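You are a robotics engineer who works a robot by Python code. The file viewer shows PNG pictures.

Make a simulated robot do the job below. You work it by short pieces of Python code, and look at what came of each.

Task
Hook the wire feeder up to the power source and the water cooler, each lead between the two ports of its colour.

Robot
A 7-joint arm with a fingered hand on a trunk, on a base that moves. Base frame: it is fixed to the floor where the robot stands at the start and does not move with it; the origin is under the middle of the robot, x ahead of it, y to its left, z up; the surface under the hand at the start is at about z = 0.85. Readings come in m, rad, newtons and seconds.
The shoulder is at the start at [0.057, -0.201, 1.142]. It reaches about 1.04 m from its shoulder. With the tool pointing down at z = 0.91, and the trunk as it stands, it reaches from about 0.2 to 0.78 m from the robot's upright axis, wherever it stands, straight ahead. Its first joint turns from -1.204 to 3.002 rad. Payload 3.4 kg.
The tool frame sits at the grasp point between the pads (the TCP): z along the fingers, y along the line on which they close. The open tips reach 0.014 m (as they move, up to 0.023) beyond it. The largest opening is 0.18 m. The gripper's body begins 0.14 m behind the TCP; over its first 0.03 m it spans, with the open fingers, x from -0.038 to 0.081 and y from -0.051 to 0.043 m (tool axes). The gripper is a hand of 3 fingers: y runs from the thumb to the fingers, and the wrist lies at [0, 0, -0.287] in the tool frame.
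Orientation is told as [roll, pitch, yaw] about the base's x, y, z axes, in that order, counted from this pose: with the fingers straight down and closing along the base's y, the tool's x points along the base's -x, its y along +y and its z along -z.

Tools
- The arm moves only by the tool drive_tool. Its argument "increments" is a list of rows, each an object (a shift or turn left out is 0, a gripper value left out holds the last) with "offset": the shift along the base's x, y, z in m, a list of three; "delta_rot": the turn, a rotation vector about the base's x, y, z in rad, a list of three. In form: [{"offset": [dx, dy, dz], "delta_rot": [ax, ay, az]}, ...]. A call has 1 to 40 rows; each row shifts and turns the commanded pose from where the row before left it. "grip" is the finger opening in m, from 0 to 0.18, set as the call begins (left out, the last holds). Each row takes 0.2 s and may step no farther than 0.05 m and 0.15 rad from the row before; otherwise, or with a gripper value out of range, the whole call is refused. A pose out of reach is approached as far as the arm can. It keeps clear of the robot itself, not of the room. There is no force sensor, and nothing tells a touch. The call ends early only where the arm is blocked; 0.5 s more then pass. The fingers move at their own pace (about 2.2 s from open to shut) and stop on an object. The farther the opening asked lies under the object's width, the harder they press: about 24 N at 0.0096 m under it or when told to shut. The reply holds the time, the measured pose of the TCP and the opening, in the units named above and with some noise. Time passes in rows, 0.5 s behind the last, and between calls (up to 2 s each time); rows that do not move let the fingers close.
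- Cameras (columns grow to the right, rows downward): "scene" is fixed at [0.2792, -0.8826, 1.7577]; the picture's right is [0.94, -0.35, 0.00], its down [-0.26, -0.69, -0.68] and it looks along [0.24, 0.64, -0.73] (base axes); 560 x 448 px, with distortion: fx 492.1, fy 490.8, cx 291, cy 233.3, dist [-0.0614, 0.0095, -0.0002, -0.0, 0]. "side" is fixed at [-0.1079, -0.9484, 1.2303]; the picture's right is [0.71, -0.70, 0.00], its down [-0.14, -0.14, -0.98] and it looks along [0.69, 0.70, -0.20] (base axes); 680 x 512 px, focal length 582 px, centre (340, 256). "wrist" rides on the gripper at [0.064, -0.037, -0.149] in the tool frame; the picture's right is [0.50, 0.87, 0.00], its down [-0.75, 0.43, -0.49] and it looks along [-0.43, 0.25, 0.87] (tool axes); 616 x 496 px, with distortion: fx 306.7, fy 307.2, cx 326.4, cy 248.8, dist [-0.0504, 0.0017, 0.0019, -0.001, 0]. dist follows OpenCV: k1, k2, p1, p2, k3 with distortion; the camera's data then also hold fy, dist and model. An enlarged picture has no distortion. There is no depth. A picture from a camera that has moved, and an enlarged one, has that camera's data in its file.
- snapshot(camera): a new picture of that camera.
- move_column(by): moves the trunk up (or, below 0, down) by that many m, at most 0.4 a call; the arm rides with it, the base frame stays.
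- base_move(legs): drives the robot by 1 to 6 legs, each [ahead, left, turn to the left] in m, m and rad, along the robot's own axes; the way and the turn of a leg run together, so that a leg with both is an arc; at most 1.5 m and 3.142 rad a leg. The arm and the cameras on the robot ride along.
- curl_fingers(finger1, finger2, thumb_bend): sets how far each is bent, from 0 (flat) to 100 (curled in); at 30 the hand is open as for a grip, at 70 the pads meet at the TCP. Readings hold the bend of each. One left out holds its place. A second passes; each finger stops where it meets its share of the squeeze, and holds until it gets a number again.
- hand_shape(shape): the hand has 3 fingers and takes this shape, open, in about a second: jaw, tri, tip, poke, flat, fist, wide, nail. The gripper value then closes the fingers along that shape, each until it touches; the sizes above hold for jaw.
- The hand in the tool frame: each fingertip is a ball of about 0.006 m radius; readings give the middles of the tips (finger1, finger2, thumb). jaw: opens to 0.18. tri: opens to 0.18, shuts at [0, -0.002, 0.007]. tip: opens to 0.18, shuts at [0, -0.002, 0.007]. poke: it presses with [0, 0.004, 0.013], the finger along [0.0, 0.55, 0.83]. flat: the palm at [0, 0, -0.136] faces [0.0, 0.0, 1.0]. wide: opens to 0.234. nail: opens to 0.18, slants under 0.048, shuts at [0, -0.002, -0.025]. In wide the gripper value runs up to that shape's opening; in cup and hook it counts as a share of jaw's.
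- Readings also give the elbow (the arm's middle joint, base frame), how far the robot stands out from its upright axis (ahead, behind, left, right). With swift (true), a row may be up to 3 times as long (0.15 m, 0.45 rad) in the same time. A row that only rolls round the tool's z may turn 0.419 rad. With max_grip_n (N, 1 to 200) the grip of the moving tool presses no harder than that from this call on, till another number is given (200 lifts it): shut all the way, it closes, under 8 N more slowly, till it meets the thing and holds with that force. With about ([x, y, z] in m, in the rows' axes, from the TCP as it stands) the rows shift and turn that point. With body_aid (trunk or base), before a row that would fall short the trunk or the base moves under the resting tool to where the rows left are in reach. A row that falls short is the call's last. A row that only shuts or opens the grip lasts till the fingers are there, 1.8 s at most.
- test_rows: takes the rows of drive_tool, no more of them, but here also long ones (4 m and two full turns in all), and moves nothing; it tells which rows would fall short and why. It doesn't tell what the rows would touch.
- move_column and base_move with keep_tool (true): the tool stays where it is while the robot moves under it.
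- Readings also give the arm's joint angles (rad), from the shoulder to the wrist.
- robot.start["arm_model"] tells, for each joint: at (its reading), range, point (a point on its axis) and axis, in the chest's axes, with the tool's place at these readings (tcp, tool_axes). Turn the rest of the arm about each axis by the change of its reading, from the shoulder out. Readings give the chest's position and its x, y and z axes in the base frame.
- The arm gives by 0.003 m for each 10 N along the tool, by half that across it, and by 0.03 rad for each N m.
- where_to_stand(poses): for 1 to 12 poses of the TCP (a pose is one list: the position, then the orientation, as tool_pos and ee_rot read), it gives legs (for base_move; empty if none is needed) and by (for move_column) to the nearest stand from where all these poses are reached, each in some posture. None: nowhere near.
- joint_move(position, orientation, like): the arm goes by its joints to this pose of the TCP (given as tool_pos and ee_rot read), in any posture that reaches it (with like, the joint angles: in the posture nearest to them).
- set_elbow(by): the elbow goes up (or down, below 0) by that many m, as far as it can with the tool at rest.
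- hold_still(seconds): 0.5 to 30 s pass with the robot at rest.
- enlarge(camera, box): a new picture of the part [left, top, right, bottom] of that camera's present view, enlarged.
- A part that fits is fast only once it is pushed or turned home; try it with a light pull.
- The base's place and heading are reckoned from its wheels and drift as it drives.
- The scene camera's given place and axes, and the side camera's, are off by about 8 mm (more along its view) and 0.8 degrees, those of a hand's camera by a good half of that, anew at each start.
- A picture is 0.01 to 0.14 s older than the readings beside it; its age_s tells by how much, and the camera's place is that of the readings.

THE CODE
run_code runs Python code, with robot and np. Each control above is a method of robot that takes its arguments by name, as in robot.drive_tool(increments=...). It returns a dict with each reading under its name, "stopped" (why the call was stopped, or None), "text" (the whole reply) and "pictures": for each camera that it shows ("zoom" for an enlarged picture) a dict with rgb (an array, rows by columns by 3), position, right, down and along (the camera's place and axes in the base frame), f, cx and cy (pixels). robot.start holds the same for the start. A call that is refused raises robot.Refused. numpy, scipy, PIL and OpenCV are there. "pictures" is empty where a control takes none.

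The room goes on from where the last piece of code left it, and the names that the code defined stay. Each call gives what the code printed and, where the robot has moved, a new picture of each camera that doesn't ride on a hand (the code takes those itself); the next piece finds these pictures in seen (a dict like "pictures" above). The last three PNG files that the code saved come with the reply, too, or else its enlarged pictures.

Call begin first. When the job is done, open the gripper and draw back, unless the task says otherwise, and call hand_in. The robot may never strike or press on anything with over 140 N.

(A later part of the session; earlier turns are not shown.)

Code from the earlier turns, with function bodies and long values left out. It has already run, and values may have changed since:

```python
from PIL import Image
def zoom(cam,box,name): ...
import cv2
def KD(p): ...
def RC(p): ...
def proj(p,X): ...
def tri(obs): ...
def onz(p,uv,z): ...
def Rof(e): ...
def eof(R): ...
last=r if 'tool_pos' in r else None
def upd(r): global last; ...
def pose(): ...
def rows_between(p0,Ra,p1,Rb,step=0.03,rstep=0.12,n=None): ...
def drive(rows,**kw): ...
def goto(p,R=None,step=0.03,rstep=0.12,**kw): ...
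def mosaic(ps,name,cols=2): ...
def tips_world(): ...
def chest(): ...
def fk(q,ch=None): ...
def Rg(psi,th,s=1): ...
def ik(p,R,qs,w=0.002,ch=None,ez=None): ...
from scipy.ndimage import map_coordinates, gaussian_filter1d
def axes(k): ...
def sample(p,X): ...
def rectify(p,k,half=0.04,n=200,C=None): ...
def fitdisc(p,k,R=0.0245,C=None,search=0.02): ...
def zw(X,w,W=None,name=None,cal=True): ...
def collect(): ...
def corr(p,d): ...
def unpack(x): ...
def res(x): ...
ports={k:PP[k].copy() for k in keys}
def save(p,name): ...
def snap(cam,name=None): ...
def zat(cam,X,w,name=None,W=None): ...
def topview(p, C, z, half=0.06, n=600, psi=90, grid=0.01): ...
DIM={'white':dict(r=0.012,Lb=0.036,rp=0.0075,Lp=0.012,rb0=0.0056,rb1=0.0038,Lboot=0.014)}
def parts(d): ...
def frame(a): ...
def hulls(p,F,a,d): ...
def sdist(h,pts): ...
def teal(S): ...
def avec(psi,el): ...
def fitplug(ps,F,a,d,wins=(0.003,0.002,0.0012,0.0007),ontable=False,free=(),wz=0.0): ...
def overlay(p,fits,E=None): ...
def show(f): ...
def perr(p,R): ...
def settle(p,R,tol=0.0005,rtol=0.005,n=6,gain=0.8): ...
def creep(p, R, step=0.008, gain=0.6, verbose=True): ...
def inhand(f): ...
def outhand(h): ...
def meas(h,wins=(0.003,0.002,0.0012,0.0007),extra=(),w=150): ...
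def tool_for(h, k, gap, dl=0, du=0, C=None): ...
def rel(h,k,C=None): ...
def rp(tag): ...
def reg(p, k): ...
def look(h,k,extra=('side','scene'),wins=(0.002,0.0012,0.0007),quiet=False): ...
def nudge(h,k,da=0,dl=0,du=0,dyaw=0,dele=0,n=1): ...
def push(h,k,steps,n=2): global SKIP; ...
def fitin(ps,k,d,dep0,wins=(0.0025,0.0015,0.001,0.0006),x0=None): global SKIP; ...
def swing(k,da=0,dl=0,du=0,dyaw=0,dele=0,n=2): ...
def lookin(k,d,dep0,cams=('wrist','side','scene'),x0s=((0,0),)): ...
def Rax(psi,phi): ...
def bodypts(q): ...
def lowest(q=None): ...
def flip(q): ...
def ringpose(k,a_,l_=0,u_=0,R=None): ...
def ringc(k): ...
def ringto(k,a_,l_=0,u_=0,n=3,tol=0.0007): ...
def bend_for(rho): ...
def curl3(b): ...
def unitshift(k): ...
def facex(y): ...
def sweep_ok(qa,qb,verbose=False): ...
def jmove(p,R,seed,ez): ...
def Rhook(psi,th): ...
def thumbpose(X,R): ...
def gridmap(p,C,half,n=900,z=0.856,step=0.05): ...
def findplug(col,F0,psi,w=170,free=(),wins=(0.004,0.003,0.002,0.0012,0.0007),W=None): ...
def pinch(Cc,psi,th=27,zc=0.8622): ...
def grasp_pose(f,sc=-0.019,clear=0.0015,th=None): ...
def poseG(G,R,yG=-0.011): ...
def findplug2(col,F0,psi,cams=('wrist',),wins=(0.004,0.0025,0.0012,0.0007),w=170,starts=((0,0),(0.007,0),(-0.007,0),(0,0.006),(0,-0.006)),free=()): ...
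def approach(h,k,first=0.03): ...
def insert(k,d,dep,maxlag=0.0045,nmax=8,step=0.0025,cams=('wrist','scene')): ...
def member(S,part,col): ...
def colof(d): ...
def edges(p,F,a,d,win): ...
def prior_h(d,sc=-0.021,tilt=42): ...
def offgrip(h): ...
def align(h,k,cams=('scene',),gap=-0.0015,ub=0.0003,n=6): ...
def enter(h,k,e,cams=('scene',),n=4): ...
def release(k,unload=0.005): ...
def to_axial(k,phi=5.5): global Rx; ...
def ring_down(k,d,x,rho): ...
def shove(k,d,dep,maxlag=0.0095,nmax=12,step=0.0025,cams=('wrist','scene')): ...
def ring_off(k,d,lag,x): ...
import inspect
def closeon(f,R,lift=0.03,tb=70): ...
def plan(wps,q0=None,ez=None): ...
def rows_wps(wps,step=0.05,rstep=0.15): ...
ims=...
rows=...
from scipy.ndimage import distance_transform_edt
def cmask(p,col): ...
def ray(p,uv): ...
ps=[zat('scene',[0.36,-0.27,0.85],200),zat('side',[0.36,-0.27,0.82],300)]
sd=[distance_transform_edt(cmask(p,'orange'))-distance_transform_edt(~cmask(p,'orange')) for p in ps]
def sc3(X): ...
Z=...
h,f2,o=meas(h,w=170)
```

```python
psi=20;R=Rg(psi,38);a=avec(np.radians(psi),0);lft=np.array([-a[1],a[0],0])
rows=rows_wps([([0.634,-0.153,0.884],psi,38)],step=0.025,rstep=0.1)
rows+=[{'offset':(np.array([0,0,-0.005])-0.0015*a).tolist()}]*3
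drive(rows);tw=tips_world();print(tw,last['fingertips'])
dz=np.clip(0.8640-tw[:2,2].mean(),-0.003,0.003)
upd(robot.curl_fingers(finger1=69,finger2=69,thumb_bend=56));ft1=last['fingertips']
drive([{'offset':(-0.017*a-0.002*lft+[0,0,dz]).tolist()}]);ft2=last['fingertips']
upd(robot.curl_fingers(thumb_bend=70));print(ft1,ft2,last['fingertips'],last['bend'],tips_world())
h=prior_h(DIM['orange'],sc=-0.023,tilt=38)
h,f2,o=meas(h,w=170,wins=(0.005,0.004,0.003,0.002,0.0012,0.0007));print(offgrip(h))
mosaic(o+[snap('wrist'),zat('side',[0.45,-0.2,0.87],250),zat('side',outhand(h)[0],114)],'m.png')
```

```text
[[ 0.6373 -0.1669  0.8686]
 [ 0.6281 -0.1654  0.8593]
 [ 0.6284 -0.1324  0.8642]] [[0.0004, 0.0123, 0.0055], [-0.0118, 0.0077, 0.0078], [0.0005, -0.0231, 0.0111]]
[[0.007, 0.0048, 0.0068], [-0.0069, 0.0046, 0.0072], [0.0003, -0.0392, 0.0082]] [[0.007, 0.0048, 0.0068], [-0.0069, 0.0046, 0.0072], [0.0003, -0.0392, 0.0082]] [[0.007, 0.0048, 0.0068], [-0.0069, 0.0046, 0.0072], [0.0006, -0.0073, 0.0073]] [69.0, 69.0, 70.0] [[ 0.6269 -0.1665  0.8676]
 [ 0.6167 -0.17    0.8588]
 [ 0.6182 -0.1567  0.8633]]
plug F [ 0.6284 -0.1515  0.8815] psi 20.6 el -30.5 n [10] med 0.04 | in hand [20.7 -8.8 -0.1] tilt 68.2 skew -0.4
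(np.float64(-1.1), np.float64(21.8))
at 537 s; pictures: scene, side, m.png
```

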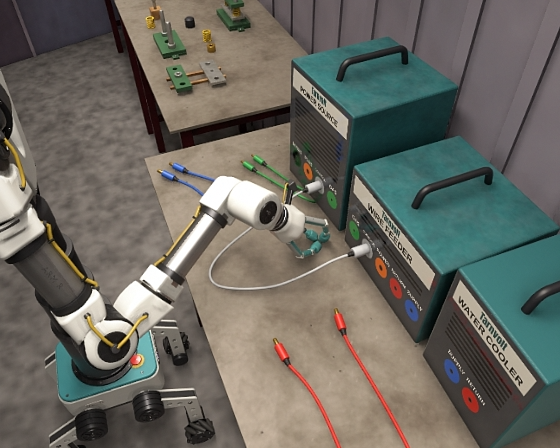

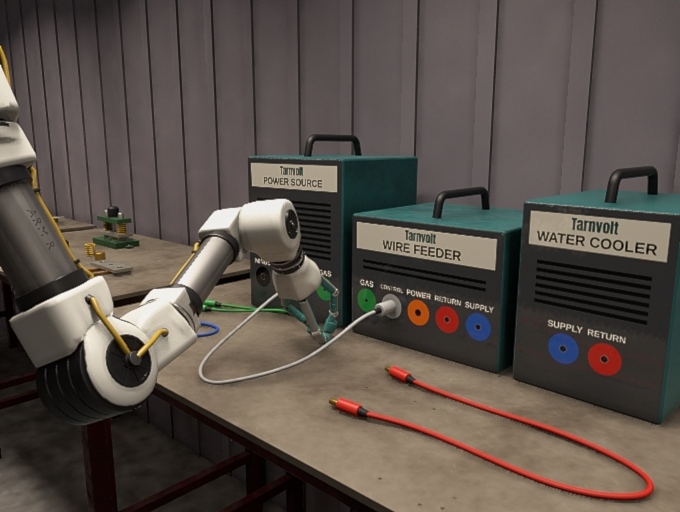

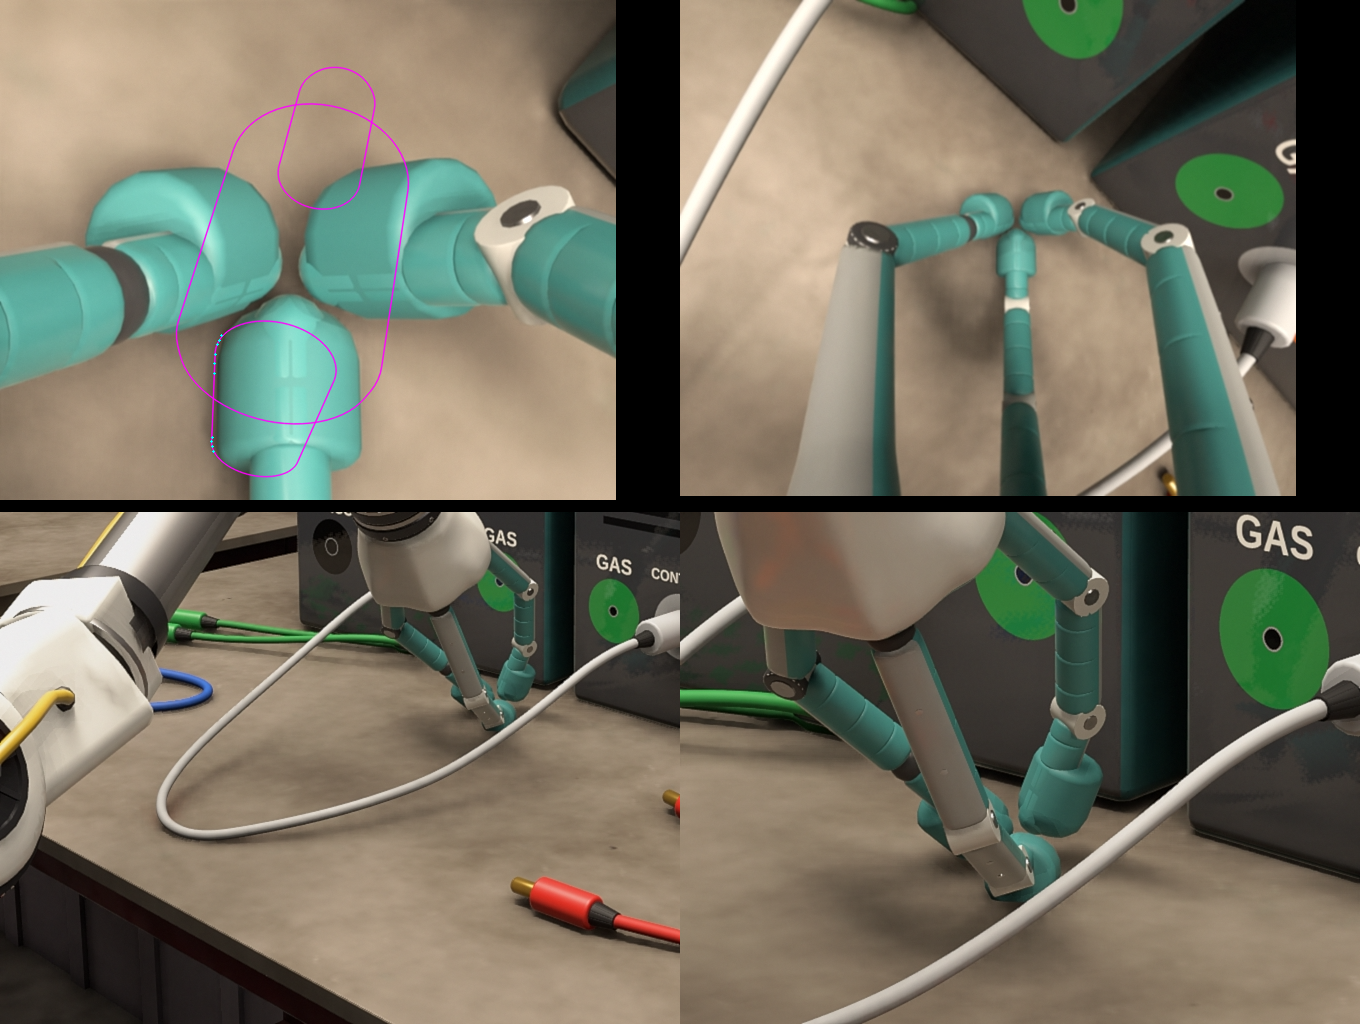

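```python
goto([0.58,-0.17,0.98],Rg(20,38),step=0.02)
upd(robot.set_elbow(by=0.12));print(last['elbow'])
goto([0.42,-0.35,1.05],Rg(0,10))
goto([0.24,-0.50,1.0],Rg(0,0))
upd(robot.curl_fingers(finger1=30,finger2=30,thumb_bend=30))
print(last['text'] if 'text' in last else '')
W=snap('wrist','w.png')
```

```text
at [ 0.5763 -0.1689  0.9791] err [-0.0037  0.0011 -0.0009] rot err 0.006 open 0.0
[0.1687, -0.485, 1.1109]
at [ 0.4234 -0.3504  1.0509] err [ 0.0034 -0.0004  0.0009] rot err 0.008 open 0.0
at [ 0.2402 -0.4973  0.9977] err [ 0.0002  0.0027 -0.0023] rot err 0.007 open 0.0
time: 545.9
tool_pos: [0.2403, -0.4968, 0.9976]
ee_rot: [0.006, 0.001, 3.14]
opening: 0.1285
shape: fingers
bend: [36.0, 36.0, 33.0]
fingertips: [[0.0713, 0.0408, 0.0095], [-0.0719, 0.0413, 0.0084], [0.0001, -0.083, 0.0098]]
joint angles: [0.482, 2.166, -1.009, 2.492, 1.553, -0.897, 2.082]
elbow: [-0.0521, -0.5366, 1.5099]
trunk travel left (down, up): [-0.438, 0.104]
robot x, y, heading: [-0.0001, -0.0028, 0.001]
stands out: [0.326, 0.257, 0.237, 0.622]
chest position: [0.0036, -0.0073, 1.3293]
chest axes: [[1.0, 0.0, -0.0071], [0.0, 1.0, 0.0058], [0.0071, -0.0058, 1.0]]
at 546 s; pictures: scene, side, w.png
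```

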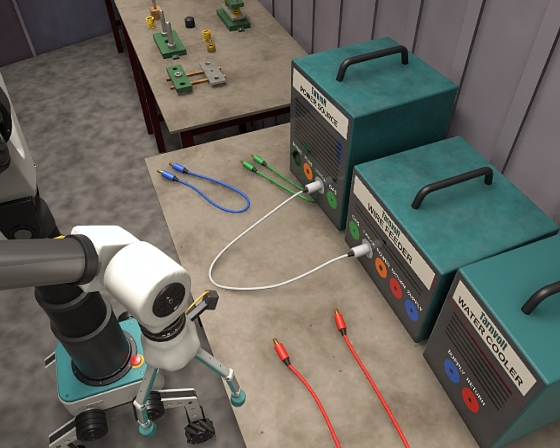

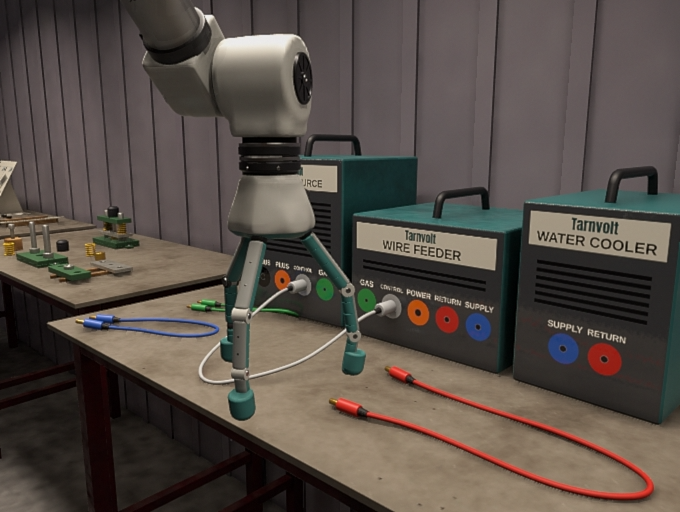

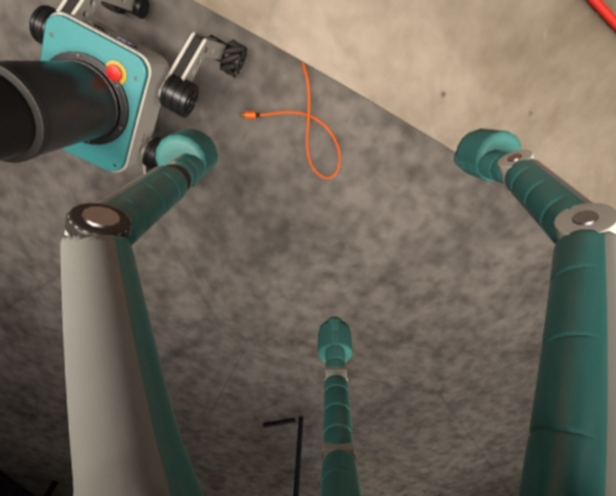

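```python
Z=zat('wrist',onz(W,np.array([300,120]),0.01),200,W=W)
Image.fromarray(gridmap(Z,(0.25,-0.4),0.3,z=0.01)).save('g.png')
upd(robot.curl_fingers(finger1=69,finger2=69,thumb_bend=56))
goto([0.42,-0.45,1.05],Rg(30,15))
upd(robot.set_elbow(by=-0.3));print(last['elbow'],last['joint angles'])
goto([0.52,-0.42,0.98],Rg(80,32))
print(last['elbow'],last['joint angles'],lowest())
W=snap('wrist');Image.fromarray(gridmap(W,(0.52,-0.42),0.15,z=0.86,step=0.02)).save('g2.png')
```

```text
Traceback (most recent call last):
  File "code113", line 1, in <module>
    Z=zat('wrist',onz(W,np.array([300,120]),0.01),200,W=W)
                  ~~~^^^^^^^^^^^^^^^^^^^^^^^^^^^^
  File "code3", line 25, in onz
    o,d=ray(p,uv);return o+d*(z-o[2])/d[2]
    ^^^
TypeError: cannot unpack non-iterable NoneType object
at 546 s; pictures: none, as the robot has not moved
```

```python
import linecache
def ray(p,uv):
    K,D=KD(p)
    n=cv2.undistortPoints(np.array([[uv]],float),K,D)[0,0]
    d=RC(p).T@np.array([n[0],n[1],1.]); return np.array(p['position'],float),d/np.linalg.norm(d)
Z=zat('wrist',onz(W,np.array([300,120]),0.01),200,W=W)
Image.fromarray(gridmap(Z,(0.25,-0.4),0.3,z=0.01)).save('g.png')
upd(robot.curl_fingers(finger1=69,finger2=69,thumb_bend=56))
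goto([0.42,-0.45,1.05],Rg(30,15))
upd(robot.set_elbow(by=-0.3));print(last['elbow'],last['joint angles'])
goto([0.52,-0.42,0.98],Rg(80,32))
print(last['elbow'],last['joint angles'],lowest())
W=snap('wrist');Image.fromarray(gridmap(W,(0.52,-0.42),0.15,z=0.86,step=0.02)).save('g2.png')
```

```text
at [ 0.4182 -0.4516  1.0497] err [-0.0018 -0.0016 -0.0003] rot err 0.003 open 0.0279
[-0.0001, -0.5857, 1.316] [1.419, 1.716, -1.347, 2.272, 1.613, -1.342, 1.611]
at [ 0.5199 -0.4184  0.9821] err [-0.0001  0.0016  0.0021] rot err 0.006 open 0.0279
[0.1281, -0.5738, 1.2911] [1.328, 1.372, -1.405, 1.653, 2.032, -1.269, 0.347] {'elbow': 0.342, 'wrist': 0.306, 'fore': 0.354}
at 555 s; pictures: scene, side, g.png, g2.png
```

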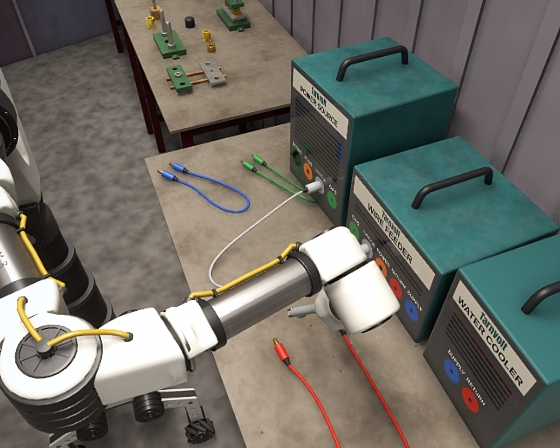

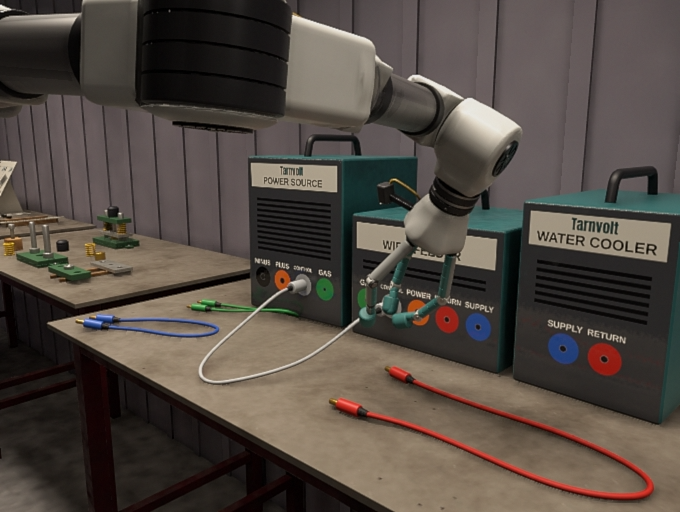

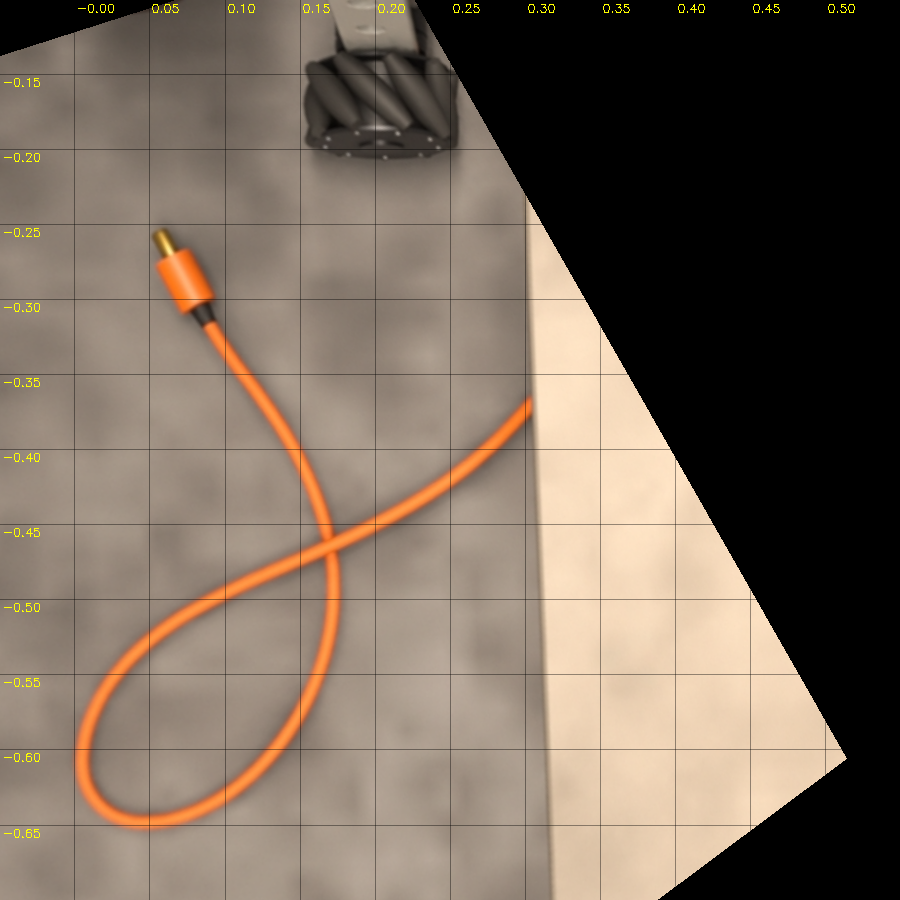

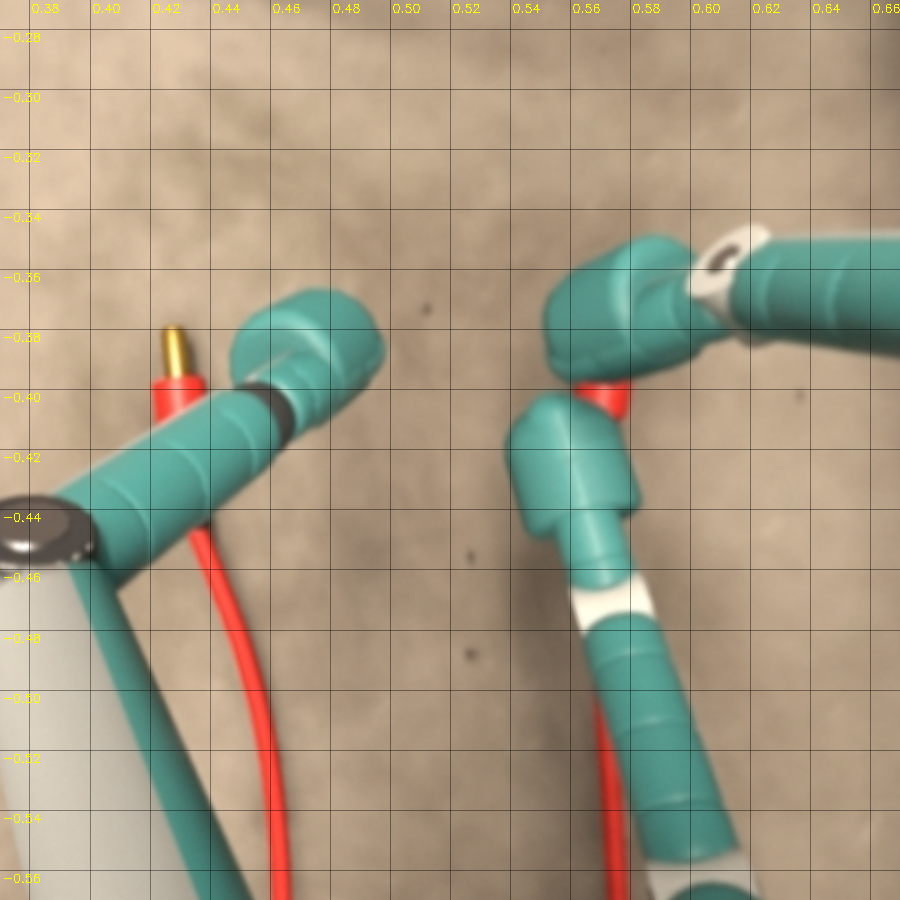

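```python
upd(robot.set_elbow(by=-0.1))
goto([0.580,-0.405,0.93],Rg(88,36));print(last['elbow'],last['joint angles'],lowest())
DIM['red']=dict(r=.009,Lb=.036,rp=.0043,Lp=.018,rb0=.0055,rb1=.0038,Lboot=.0135,id=2)
f,o=findplug2('red',(0.571,-0.374),90,cams=('wrist','side'),free=('r','Lb','rp','Lp','rb0','rb1','Lboot'),w=170)
mosaic(o,'m.png')
```

```text
at [ 0.5796 -0.407   0.9306] err [-0.0004 -0.002   0.0006] rot err 0.003 open 0.0279
[0.2096, -0.4982, 1.1613] [0.754, 0.918, -0.489, 1.258, 1.635, -1.676, 0.15] {'elbow': 0.213, 'wrist': 0.244, 'fore': 0.297}
F [ 0.5762 -0.3741  0.8596] psi 81.7 el 0.1 n [216, 185] med 0.05 {'r': 0.0088, 'Lb': 0.0364, 'rp': 0.0042, 'Lp': 0.0178, 'rb0': 0.0065, 'rb1': 0.0045, 'Lboot': 0.0133, 'id': 2.0}
at 559 s; pictures: scene, side, m.png
```

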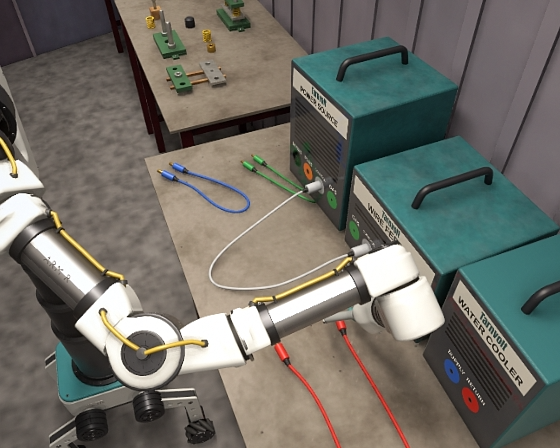

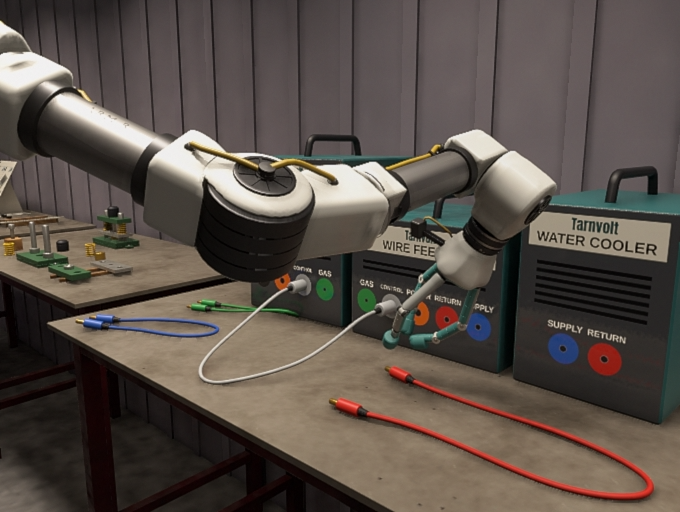

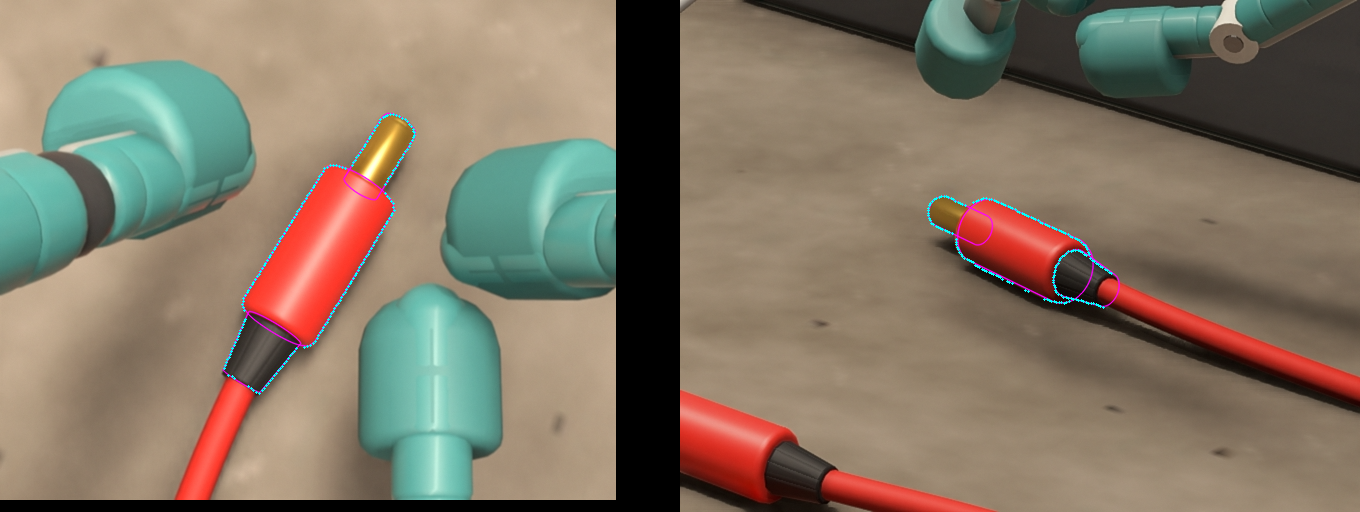

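```python
DIM['red']=dict(f['d'])
upd(robot.curl_fingers(finger1=69.7,finger2=69.7,thumb_bend=57));upd(robot.hold_still(seconds=0.5));print(last['fingertips'])
def descend(f,sc=-0.022,th=None):
    pg,R=grasp_pose(f,sc=sc,th=th)
    goto(pg+[0,0,0.028],R,step=0.015)
    ok=creep(pg,R,step=0.008,verbose=False);settle(pg,R,tol=0.0008,n=2)
    a=f['a'];l_=np.array([-a[1],a[0],0]);print(ok,'tips a,l,u',((tips_world()-f['F'])@np.array([a,l_,[0,0,1]]).T*1000).round(1).tolist(),lowest())
    return pg,R
pg,R=descend(f)
i0=zat('wrist',f['F']-0.02*f['a'],200)
h,o=closeon(f,R)
mosaic([i0]+o+[zat('side',outhand(h)[0],114)],'m.png')
```

```text
[[0.0079, 0.0037, 0.0068], [-0.008, 0.0038, 0.0074], [0.0, -0.0381, 0.0075]]
at [ 0.5857 -0.4007  0.898 ] err [0.0006 0.0013 0.001 ] rot err 0.004 open 0.0279
settled 1 err mm [0.9 0.5 1.7] rot [-0.005  0.005  0.002]
True tips a,l,u [[-16.5, -15.7, 7.3], [-28.7, -15.8, -3.0], [-22.2, 26.1, 1.6]] {'elbow': 0.193, 'wrist': 0.176, 'fore': 0.232}
[[0.0077, 0.0041, 0.0077], [-0.0081, 0.0038, 0.0087], [-0.0007, -0.021, 0.0114]] [69.0, 69.0, 67.0]
at [ 0.5846 -0.4024  0.8966] err [-0.0019 -0.0009 -0.0029] rot err 0.010 open 0.0106
plug F [ 0.5807 -0.3748  0.8836] psi 76.3 el -3.6 n [176] med 0.07 | in hand [13.2 -7.6 26.7] tilt 41.2 skew 5.8
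offgrip (np.float64(-21.9), np.float64(-4.2)) [[0.0067, 0.0026, 0.0081], [-0.0094, 0.0029, 0.0086], [-0.0007, -0.021, 0.0114]]
at 569 s; pictures: scene, side, m.png
```

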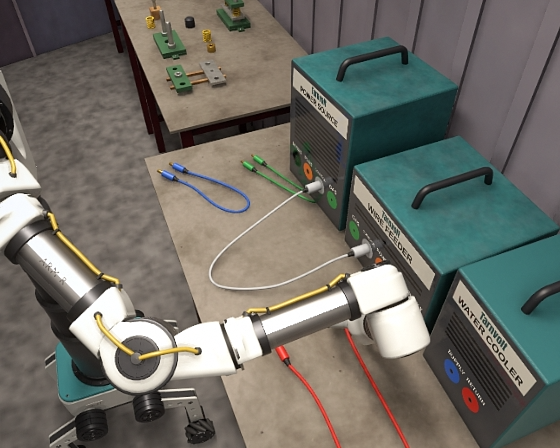

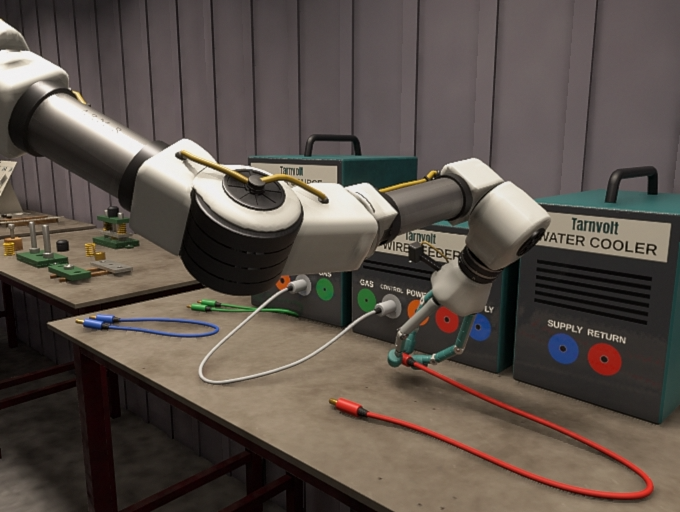

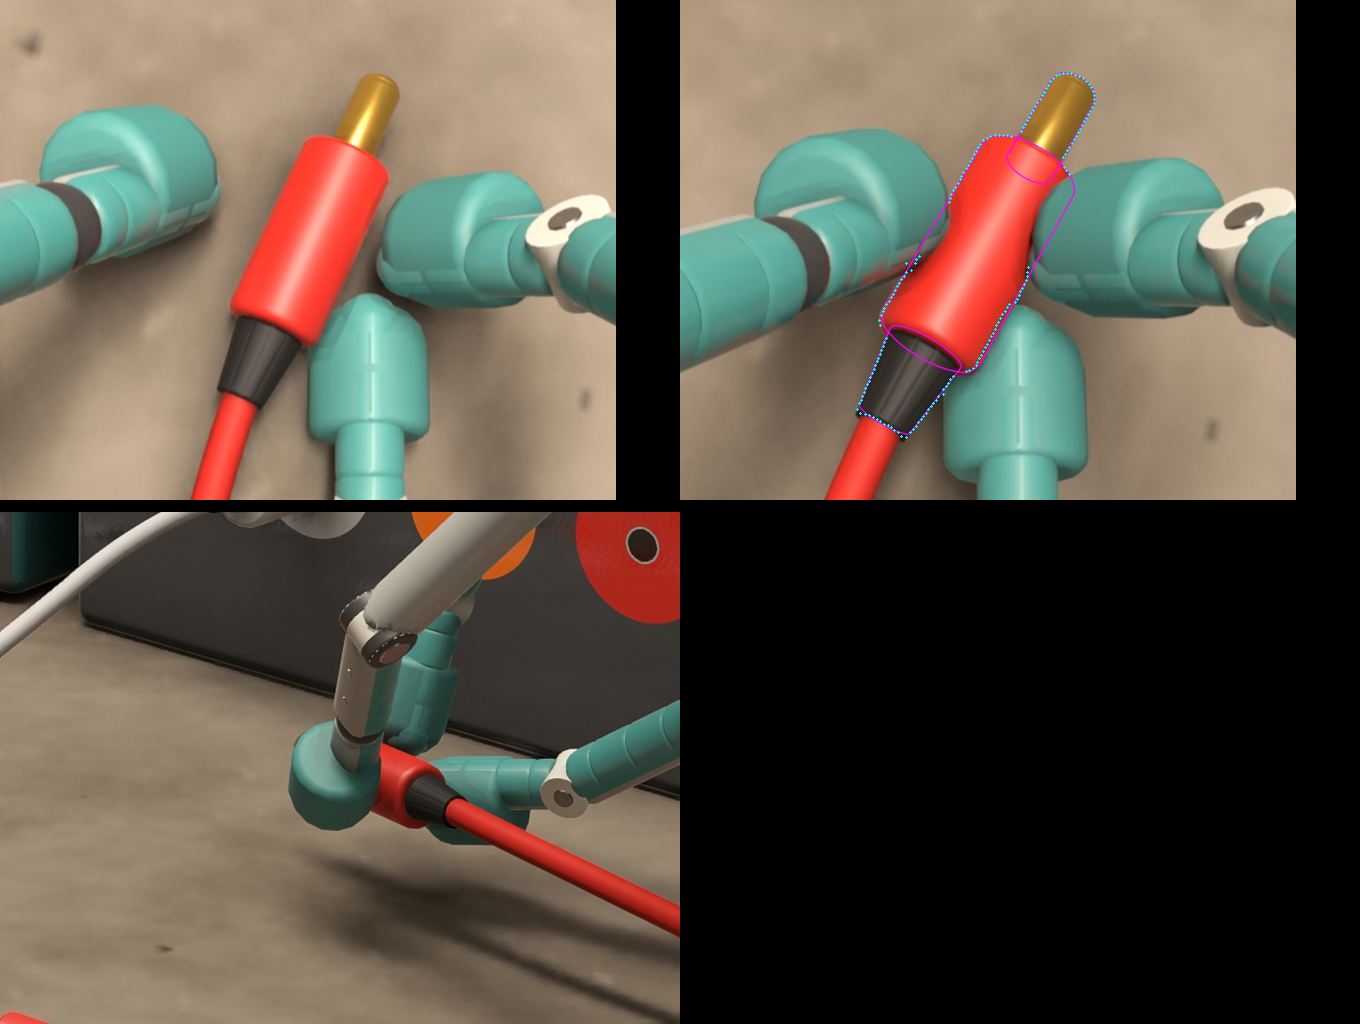

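```python
k='F_red';d=DIM['red']
goto([0.575,-0.395,0.95],Rg(60,38),step=0.012,rstep=0.07)
goto([0.585,-0.40,0.945],Rg(15,38),step=0.012,rstep=0.07)
h,f2,o=meas(h,w=170);print(offgrip(h),last['joint angles'],last['elbow'])
h,e,o=approach(h,k)
print(last['joint angles'],last['elbow'],offgrip(h))
mosaic(o+[zat('scene',ports[k]-0.02*axes(k)[0],94),zat('side',ports[k]-0.02*axes(k)[0],114)],'m.png')
```

```text
at [ 0.5751 -0.3945  0.9521] err [0.0001 0.0005 0.0021] rot err 0.008 open 0.0103
at [ 0.586  -0.4021  0.9452] err [ 0.001  -0.0021  0.0002] rot err 0.007 open 0.0104
plug F [ 0.6092 -0.3869  0.9313] psi 9.8 el -2.9 n [173] med 0.08 | in hand [12.2 -8.8 27.1] tilt 40.6 skew 4.9
(np.float64(-20.8), np.float64(-5.8)) [0.058, 1.141, -0.267, 2.068, 0.866, -0.979, 1.939] [0.0606, -0.5475, 1.1639]
at [ 0.6205 -0.4058  0.9378] err [-0.0017  0.0017 -0.0004] rot err 0.005 open 0.0104
Traceback (most recent call last):
  File "code27", line 15, in look
    F,a=outhand(h);W=snap('wrist');pd=reg(zat('wrist',ports[k],130,W=W),k);sh=pd.get('shift',np.zeros(3))
                                      ~~~^^^^^^^^^^^^^^^^^^^^^^^^^^^^^^^^^
  File "code27", line 9, in reg
    f=fitdisc(p,k,R=RD,search=0.005)
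  File "code15", line 19, in fitdisc
    n=181;half=0.045;m=cmask(rectify(p,k,half,n,C),col);ds=2*half/(n-1)
                       ~~~~~^^^^^^^^^^^^^^^^^^^^^^^^^^^
  File "code110", line 2, in cmask
    def cmask(p,col): return member(p['rgb'].astype(float),'body',col)
                                    ~^^^^^^^
IndexError: only integers, slices (`:`), ellipsis (`...`), numpy.newaxis (`None`) and integer or boolean arrays are valid indices
at 577 s; pictures: scene, side, 1228_zoom.png, 1231_zoom.png
```

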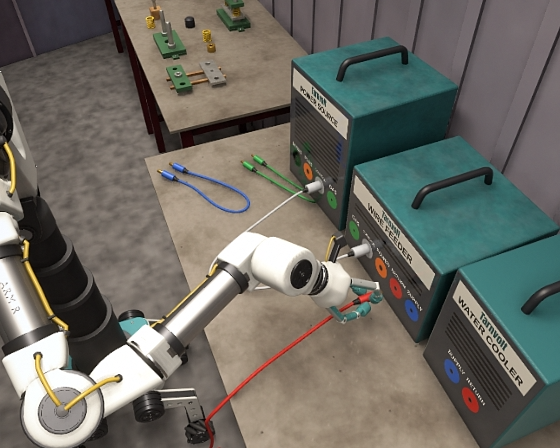

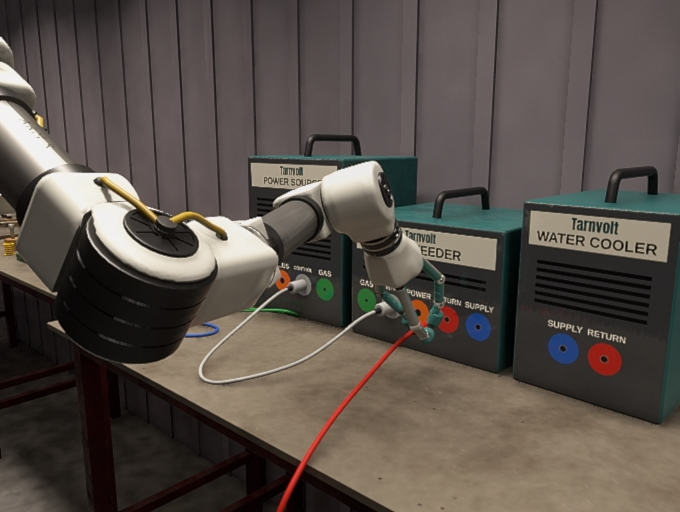

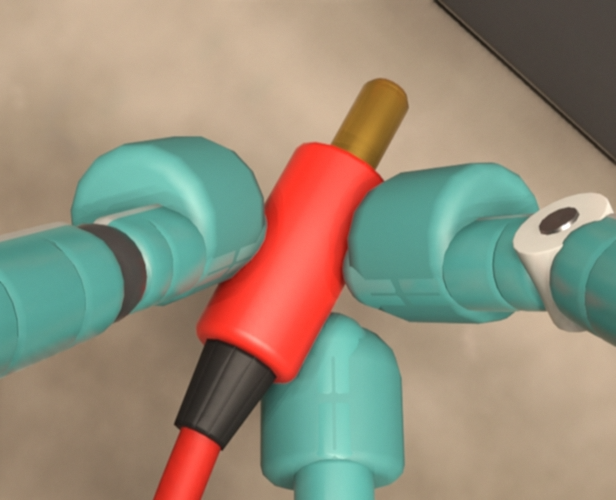

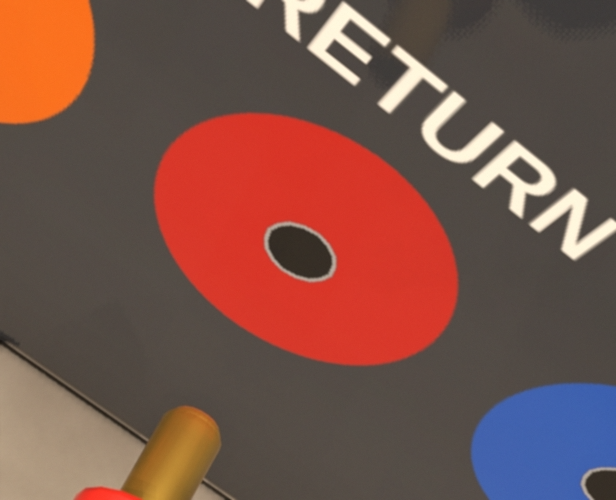

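```python
import re
src=None
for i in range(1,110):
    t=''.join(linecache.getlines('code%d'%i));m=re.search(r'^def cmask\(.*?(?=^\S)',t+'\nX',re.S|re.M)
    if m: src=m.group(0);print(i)
exec(src);print(src)
h,e,an,o=look(h,k,extra=('scene',),wins=(0.004,0.003,0.002,0.0012,0.0007));print(offgrip(h),last['fingertips'])
mosaic(o+[snap('wrist')],'m.png')
```

```text
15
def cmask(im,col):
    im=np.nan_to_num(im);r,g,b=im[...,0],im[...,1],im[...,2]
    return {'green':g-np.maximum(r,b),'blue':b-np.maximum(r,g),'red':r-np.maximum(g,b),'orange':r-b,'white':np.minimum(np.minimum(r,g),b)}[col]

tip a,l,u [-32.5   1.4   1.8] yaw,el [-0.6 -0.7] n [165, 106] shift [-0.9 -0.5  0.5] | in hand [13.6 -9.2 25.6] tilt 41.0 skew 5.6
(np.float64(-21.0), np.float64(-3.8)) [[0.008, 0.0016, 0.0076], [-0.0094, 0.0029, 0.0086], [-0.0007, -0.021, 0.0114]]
at 580 s; pictures: m.png
```

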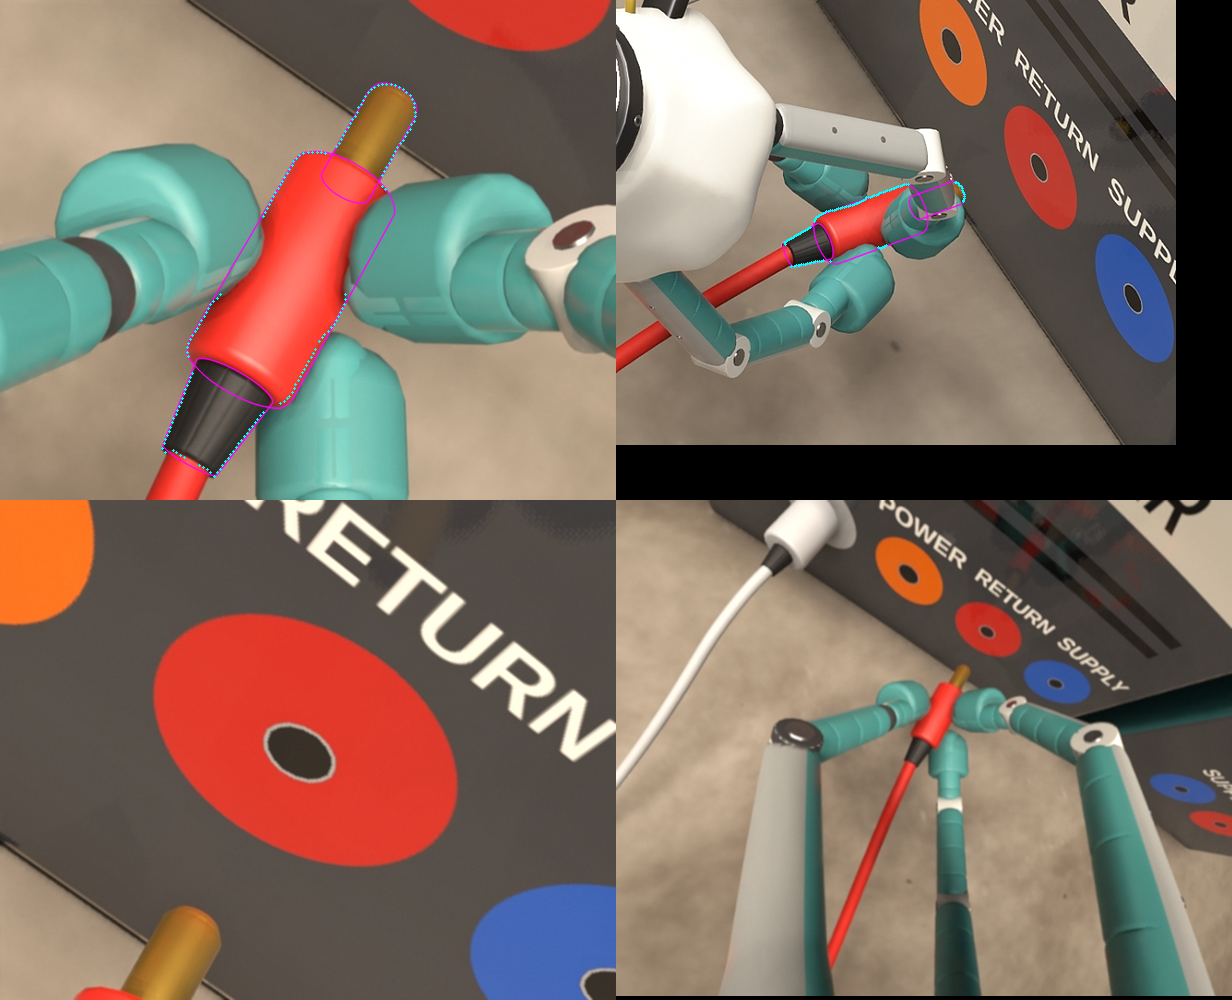

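```python
def closein(h,k,e,an,cams=('scene',)):
    nudge(h,k,-0.014-e[0],-e[1],-e[2],-an[0],-an[1]-np.radians(0.5),n=3)
    h,e,an,o=look(h,k,extra=cams,wins=(0.003,0.002,0.0012,0.0007))
    nudge(h,k,-0.006-e[0],-e[1],-e[2],-0.6*an[0],-0.4*an[1],n=2)
    return align(h,k,cams=cams,gap=-0.002)
h,e,an,o=closein(h,k,e,an)
print(offgrip(h));mosaic(o+[zat('side',ports[k]-0.02*axes(k)[0],114)],'m.png')
```

```text
tip a,l,u [-13.8  -0.8  -0.9] yaw,el [-1.2 -2.3] n [174, 95] shift [-0.7  0.  -0.3] | in hand [13.7 -6.8 26.2] tilt 43.0 skew 6.7
tip a,l,u [-6.6 -0.2 -1.1] yaw,el [-0.4 -1.4] n [153, 91] shift [ 0.   0.1 -0.3] | in hand [13.  -7.2 25.1] tilt 42.8 skew 6.6
tip a,l,u [-3.6  0.7 -0.1] yaw,el [-0.4 -1.3] n [155, 92] shift [ 0.   0.5 -0. ] | in hand [13.8 -8.9 25.6] tilt 42.7 skew 6.6
tip a,l,u [-2.1  0.2  0.3] yaw,el [-0.4 -1.5] n [152, 90] shift [ 0.3 -0.1 -0. ] | in hand [14.2 -8.2 25.4] tilt 42.9 skew 6.6
(np.float64(-21.4), np.float64(-2.4))
at 592 s; pictures: scene, side, m.png
```

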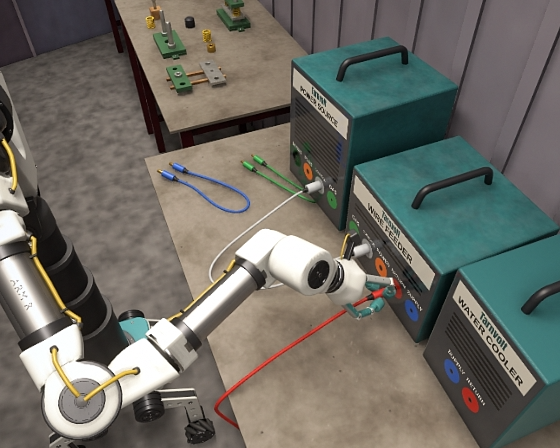

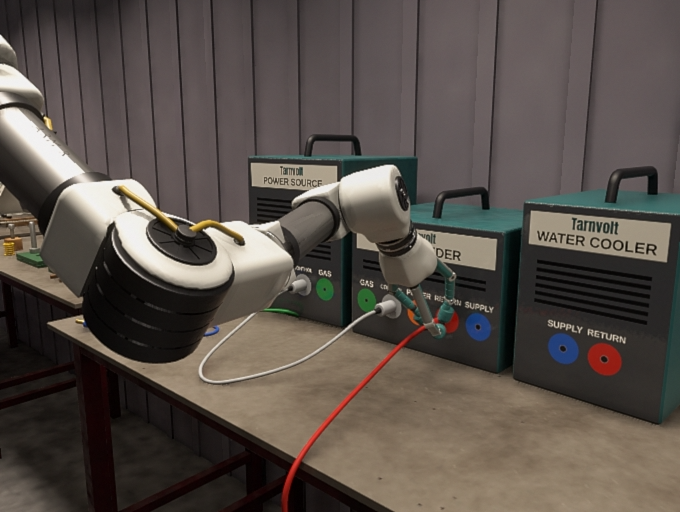

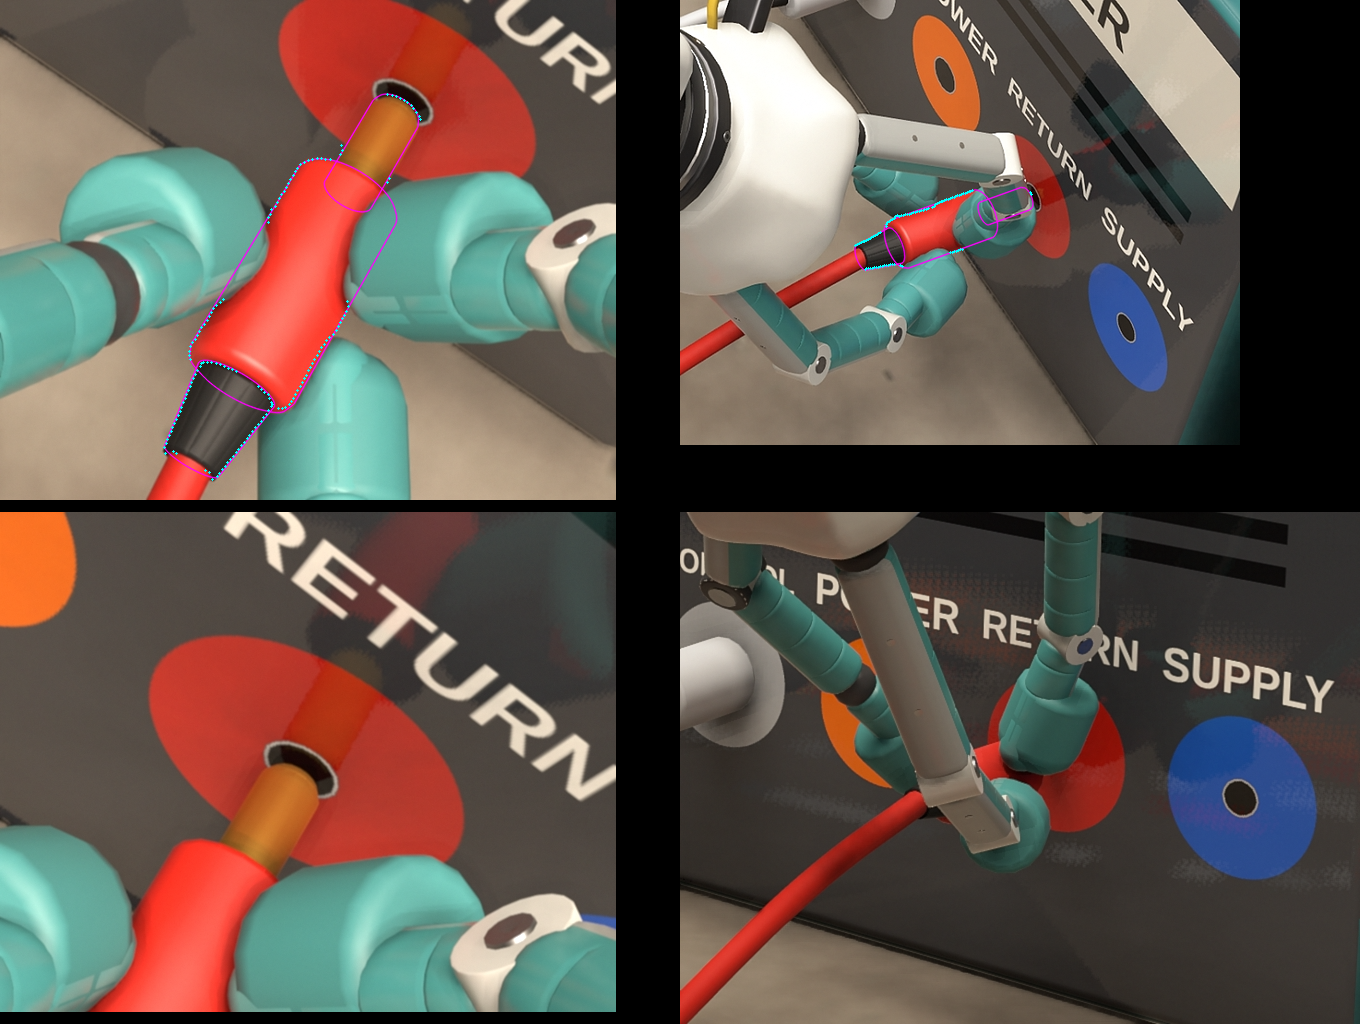

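```python
h,e,o=enter(h,k,e)
if e[0]>0.001:
    x,o=insert(k,d,e[0],maxlag=0.005,nmax=10)
mosaic(o,'m.png')
```

```text
cmd 2.0 moved [ 3.3 -0.6  1.4] tip a,l,u [-0.3 -0.4  0.7] yaw,el [-0.5 -1. ] n [156, 89] shift [-0.7  0.5 -0.6] | in hand [13.4 -7.6 25.4] tilt 42.4 skew 6.7
cmd 4.0 moved [ 6.7 -0.3  0.2] tip a,l,u [ 2.4 -0.   0.3] yaw,el [-0.4 -0.8] n [124, 84] shift [0.4 0.4 0.1] | in hand [12.  -8.  24.2] tilt 42.2 skew 6.5
cmd 2.5 moved [ 0.3 -2.   2. ] finger give 0.0 | depth 5.2 of 17.8 yaw 0.8 el -0.5 off 0.3 0.6 score 170 tips [[-27.8, -12.6, 11.7], [-41.5, -15.3, 0.4], [-34.9, 8.7, 3.7]]
cmd 5.0 moved [ 2.5 -1.1  1.3] finger give 0.7 | depth 6.2 of 17.8 yaw 0.8 el -0.2 off 0.2 0.6 score 167 tips [[-25.6, -11.7, 11.0], [-39.0, -14.3, -0.5], [-33.1, 10.3, 3.4]]
cmd 7.5 moved [ 4.3  1.6 -0.3] finger give 9.1 | depth 0.7 of 17.8 yaw 1.5 el -3.1 off 0.0 -0.0 score 46 tips [[-23.7, -18.2, 10.4], [-34.2, -19.9, 2.2], [-30.4, 6.3, 3.1]]
at 605 s; pictures: scene, side, m.png
```

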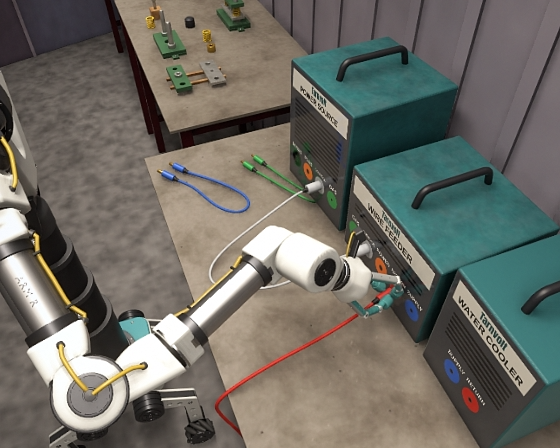

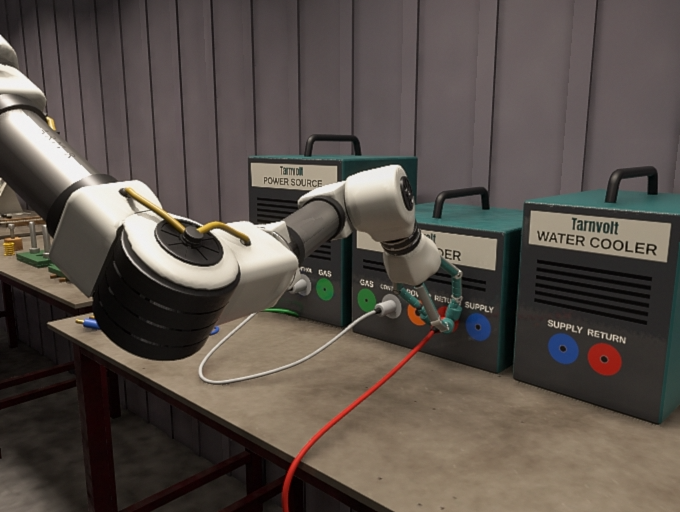

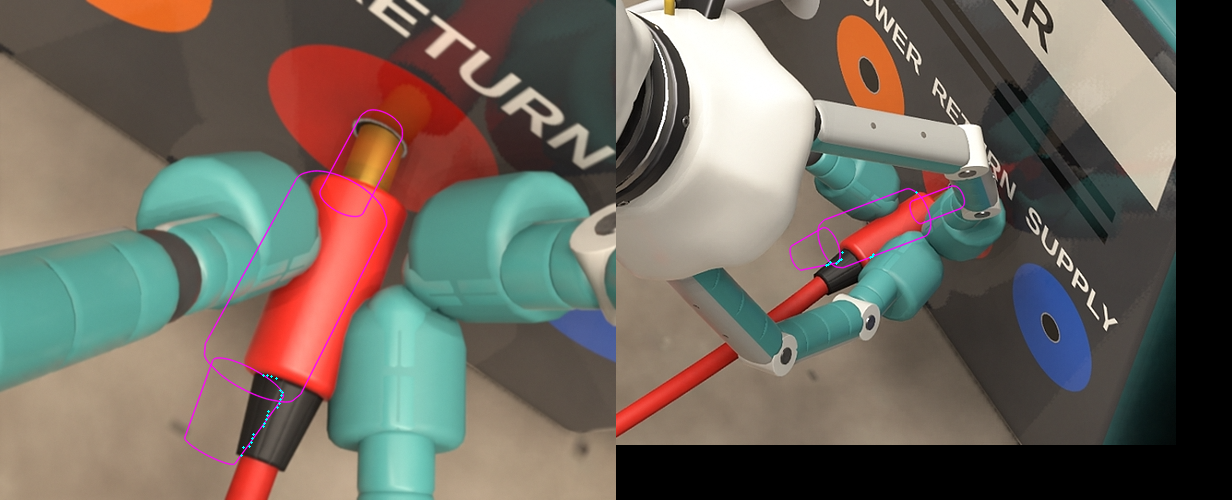

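```python
x,f,o=lookin(k,d,[0.004,0.006,0.008],cams=('wrist','scene'),x0s=((5,8),(8,12),(3,14),(8,5)))
print(last['fingertips'],last['bend'])
A,l,u=axes(k)
mosaic(o+[zat('side',ports[k]-0.025*A,114),zat('wrist',ports[k]-0.006*A,100)],'m.png')
```

```text
depth -21.5 of 17.8 yaw 18.1 el -15.6 off -0.0 -0.0 score 42 tips [[-23.7, -18.2, 10.4], [-34.2, -19.9, 2.2], [-30.4, 6.3, 3.1]]
[[0.0081, 0.0101, 0.0071], [-0.0053, 0.0107, 0.0063], [0.0003, -0.0149, 0.01]] [68.0, 69.0, 68.0]
at 607 s; pictures: m.png
```

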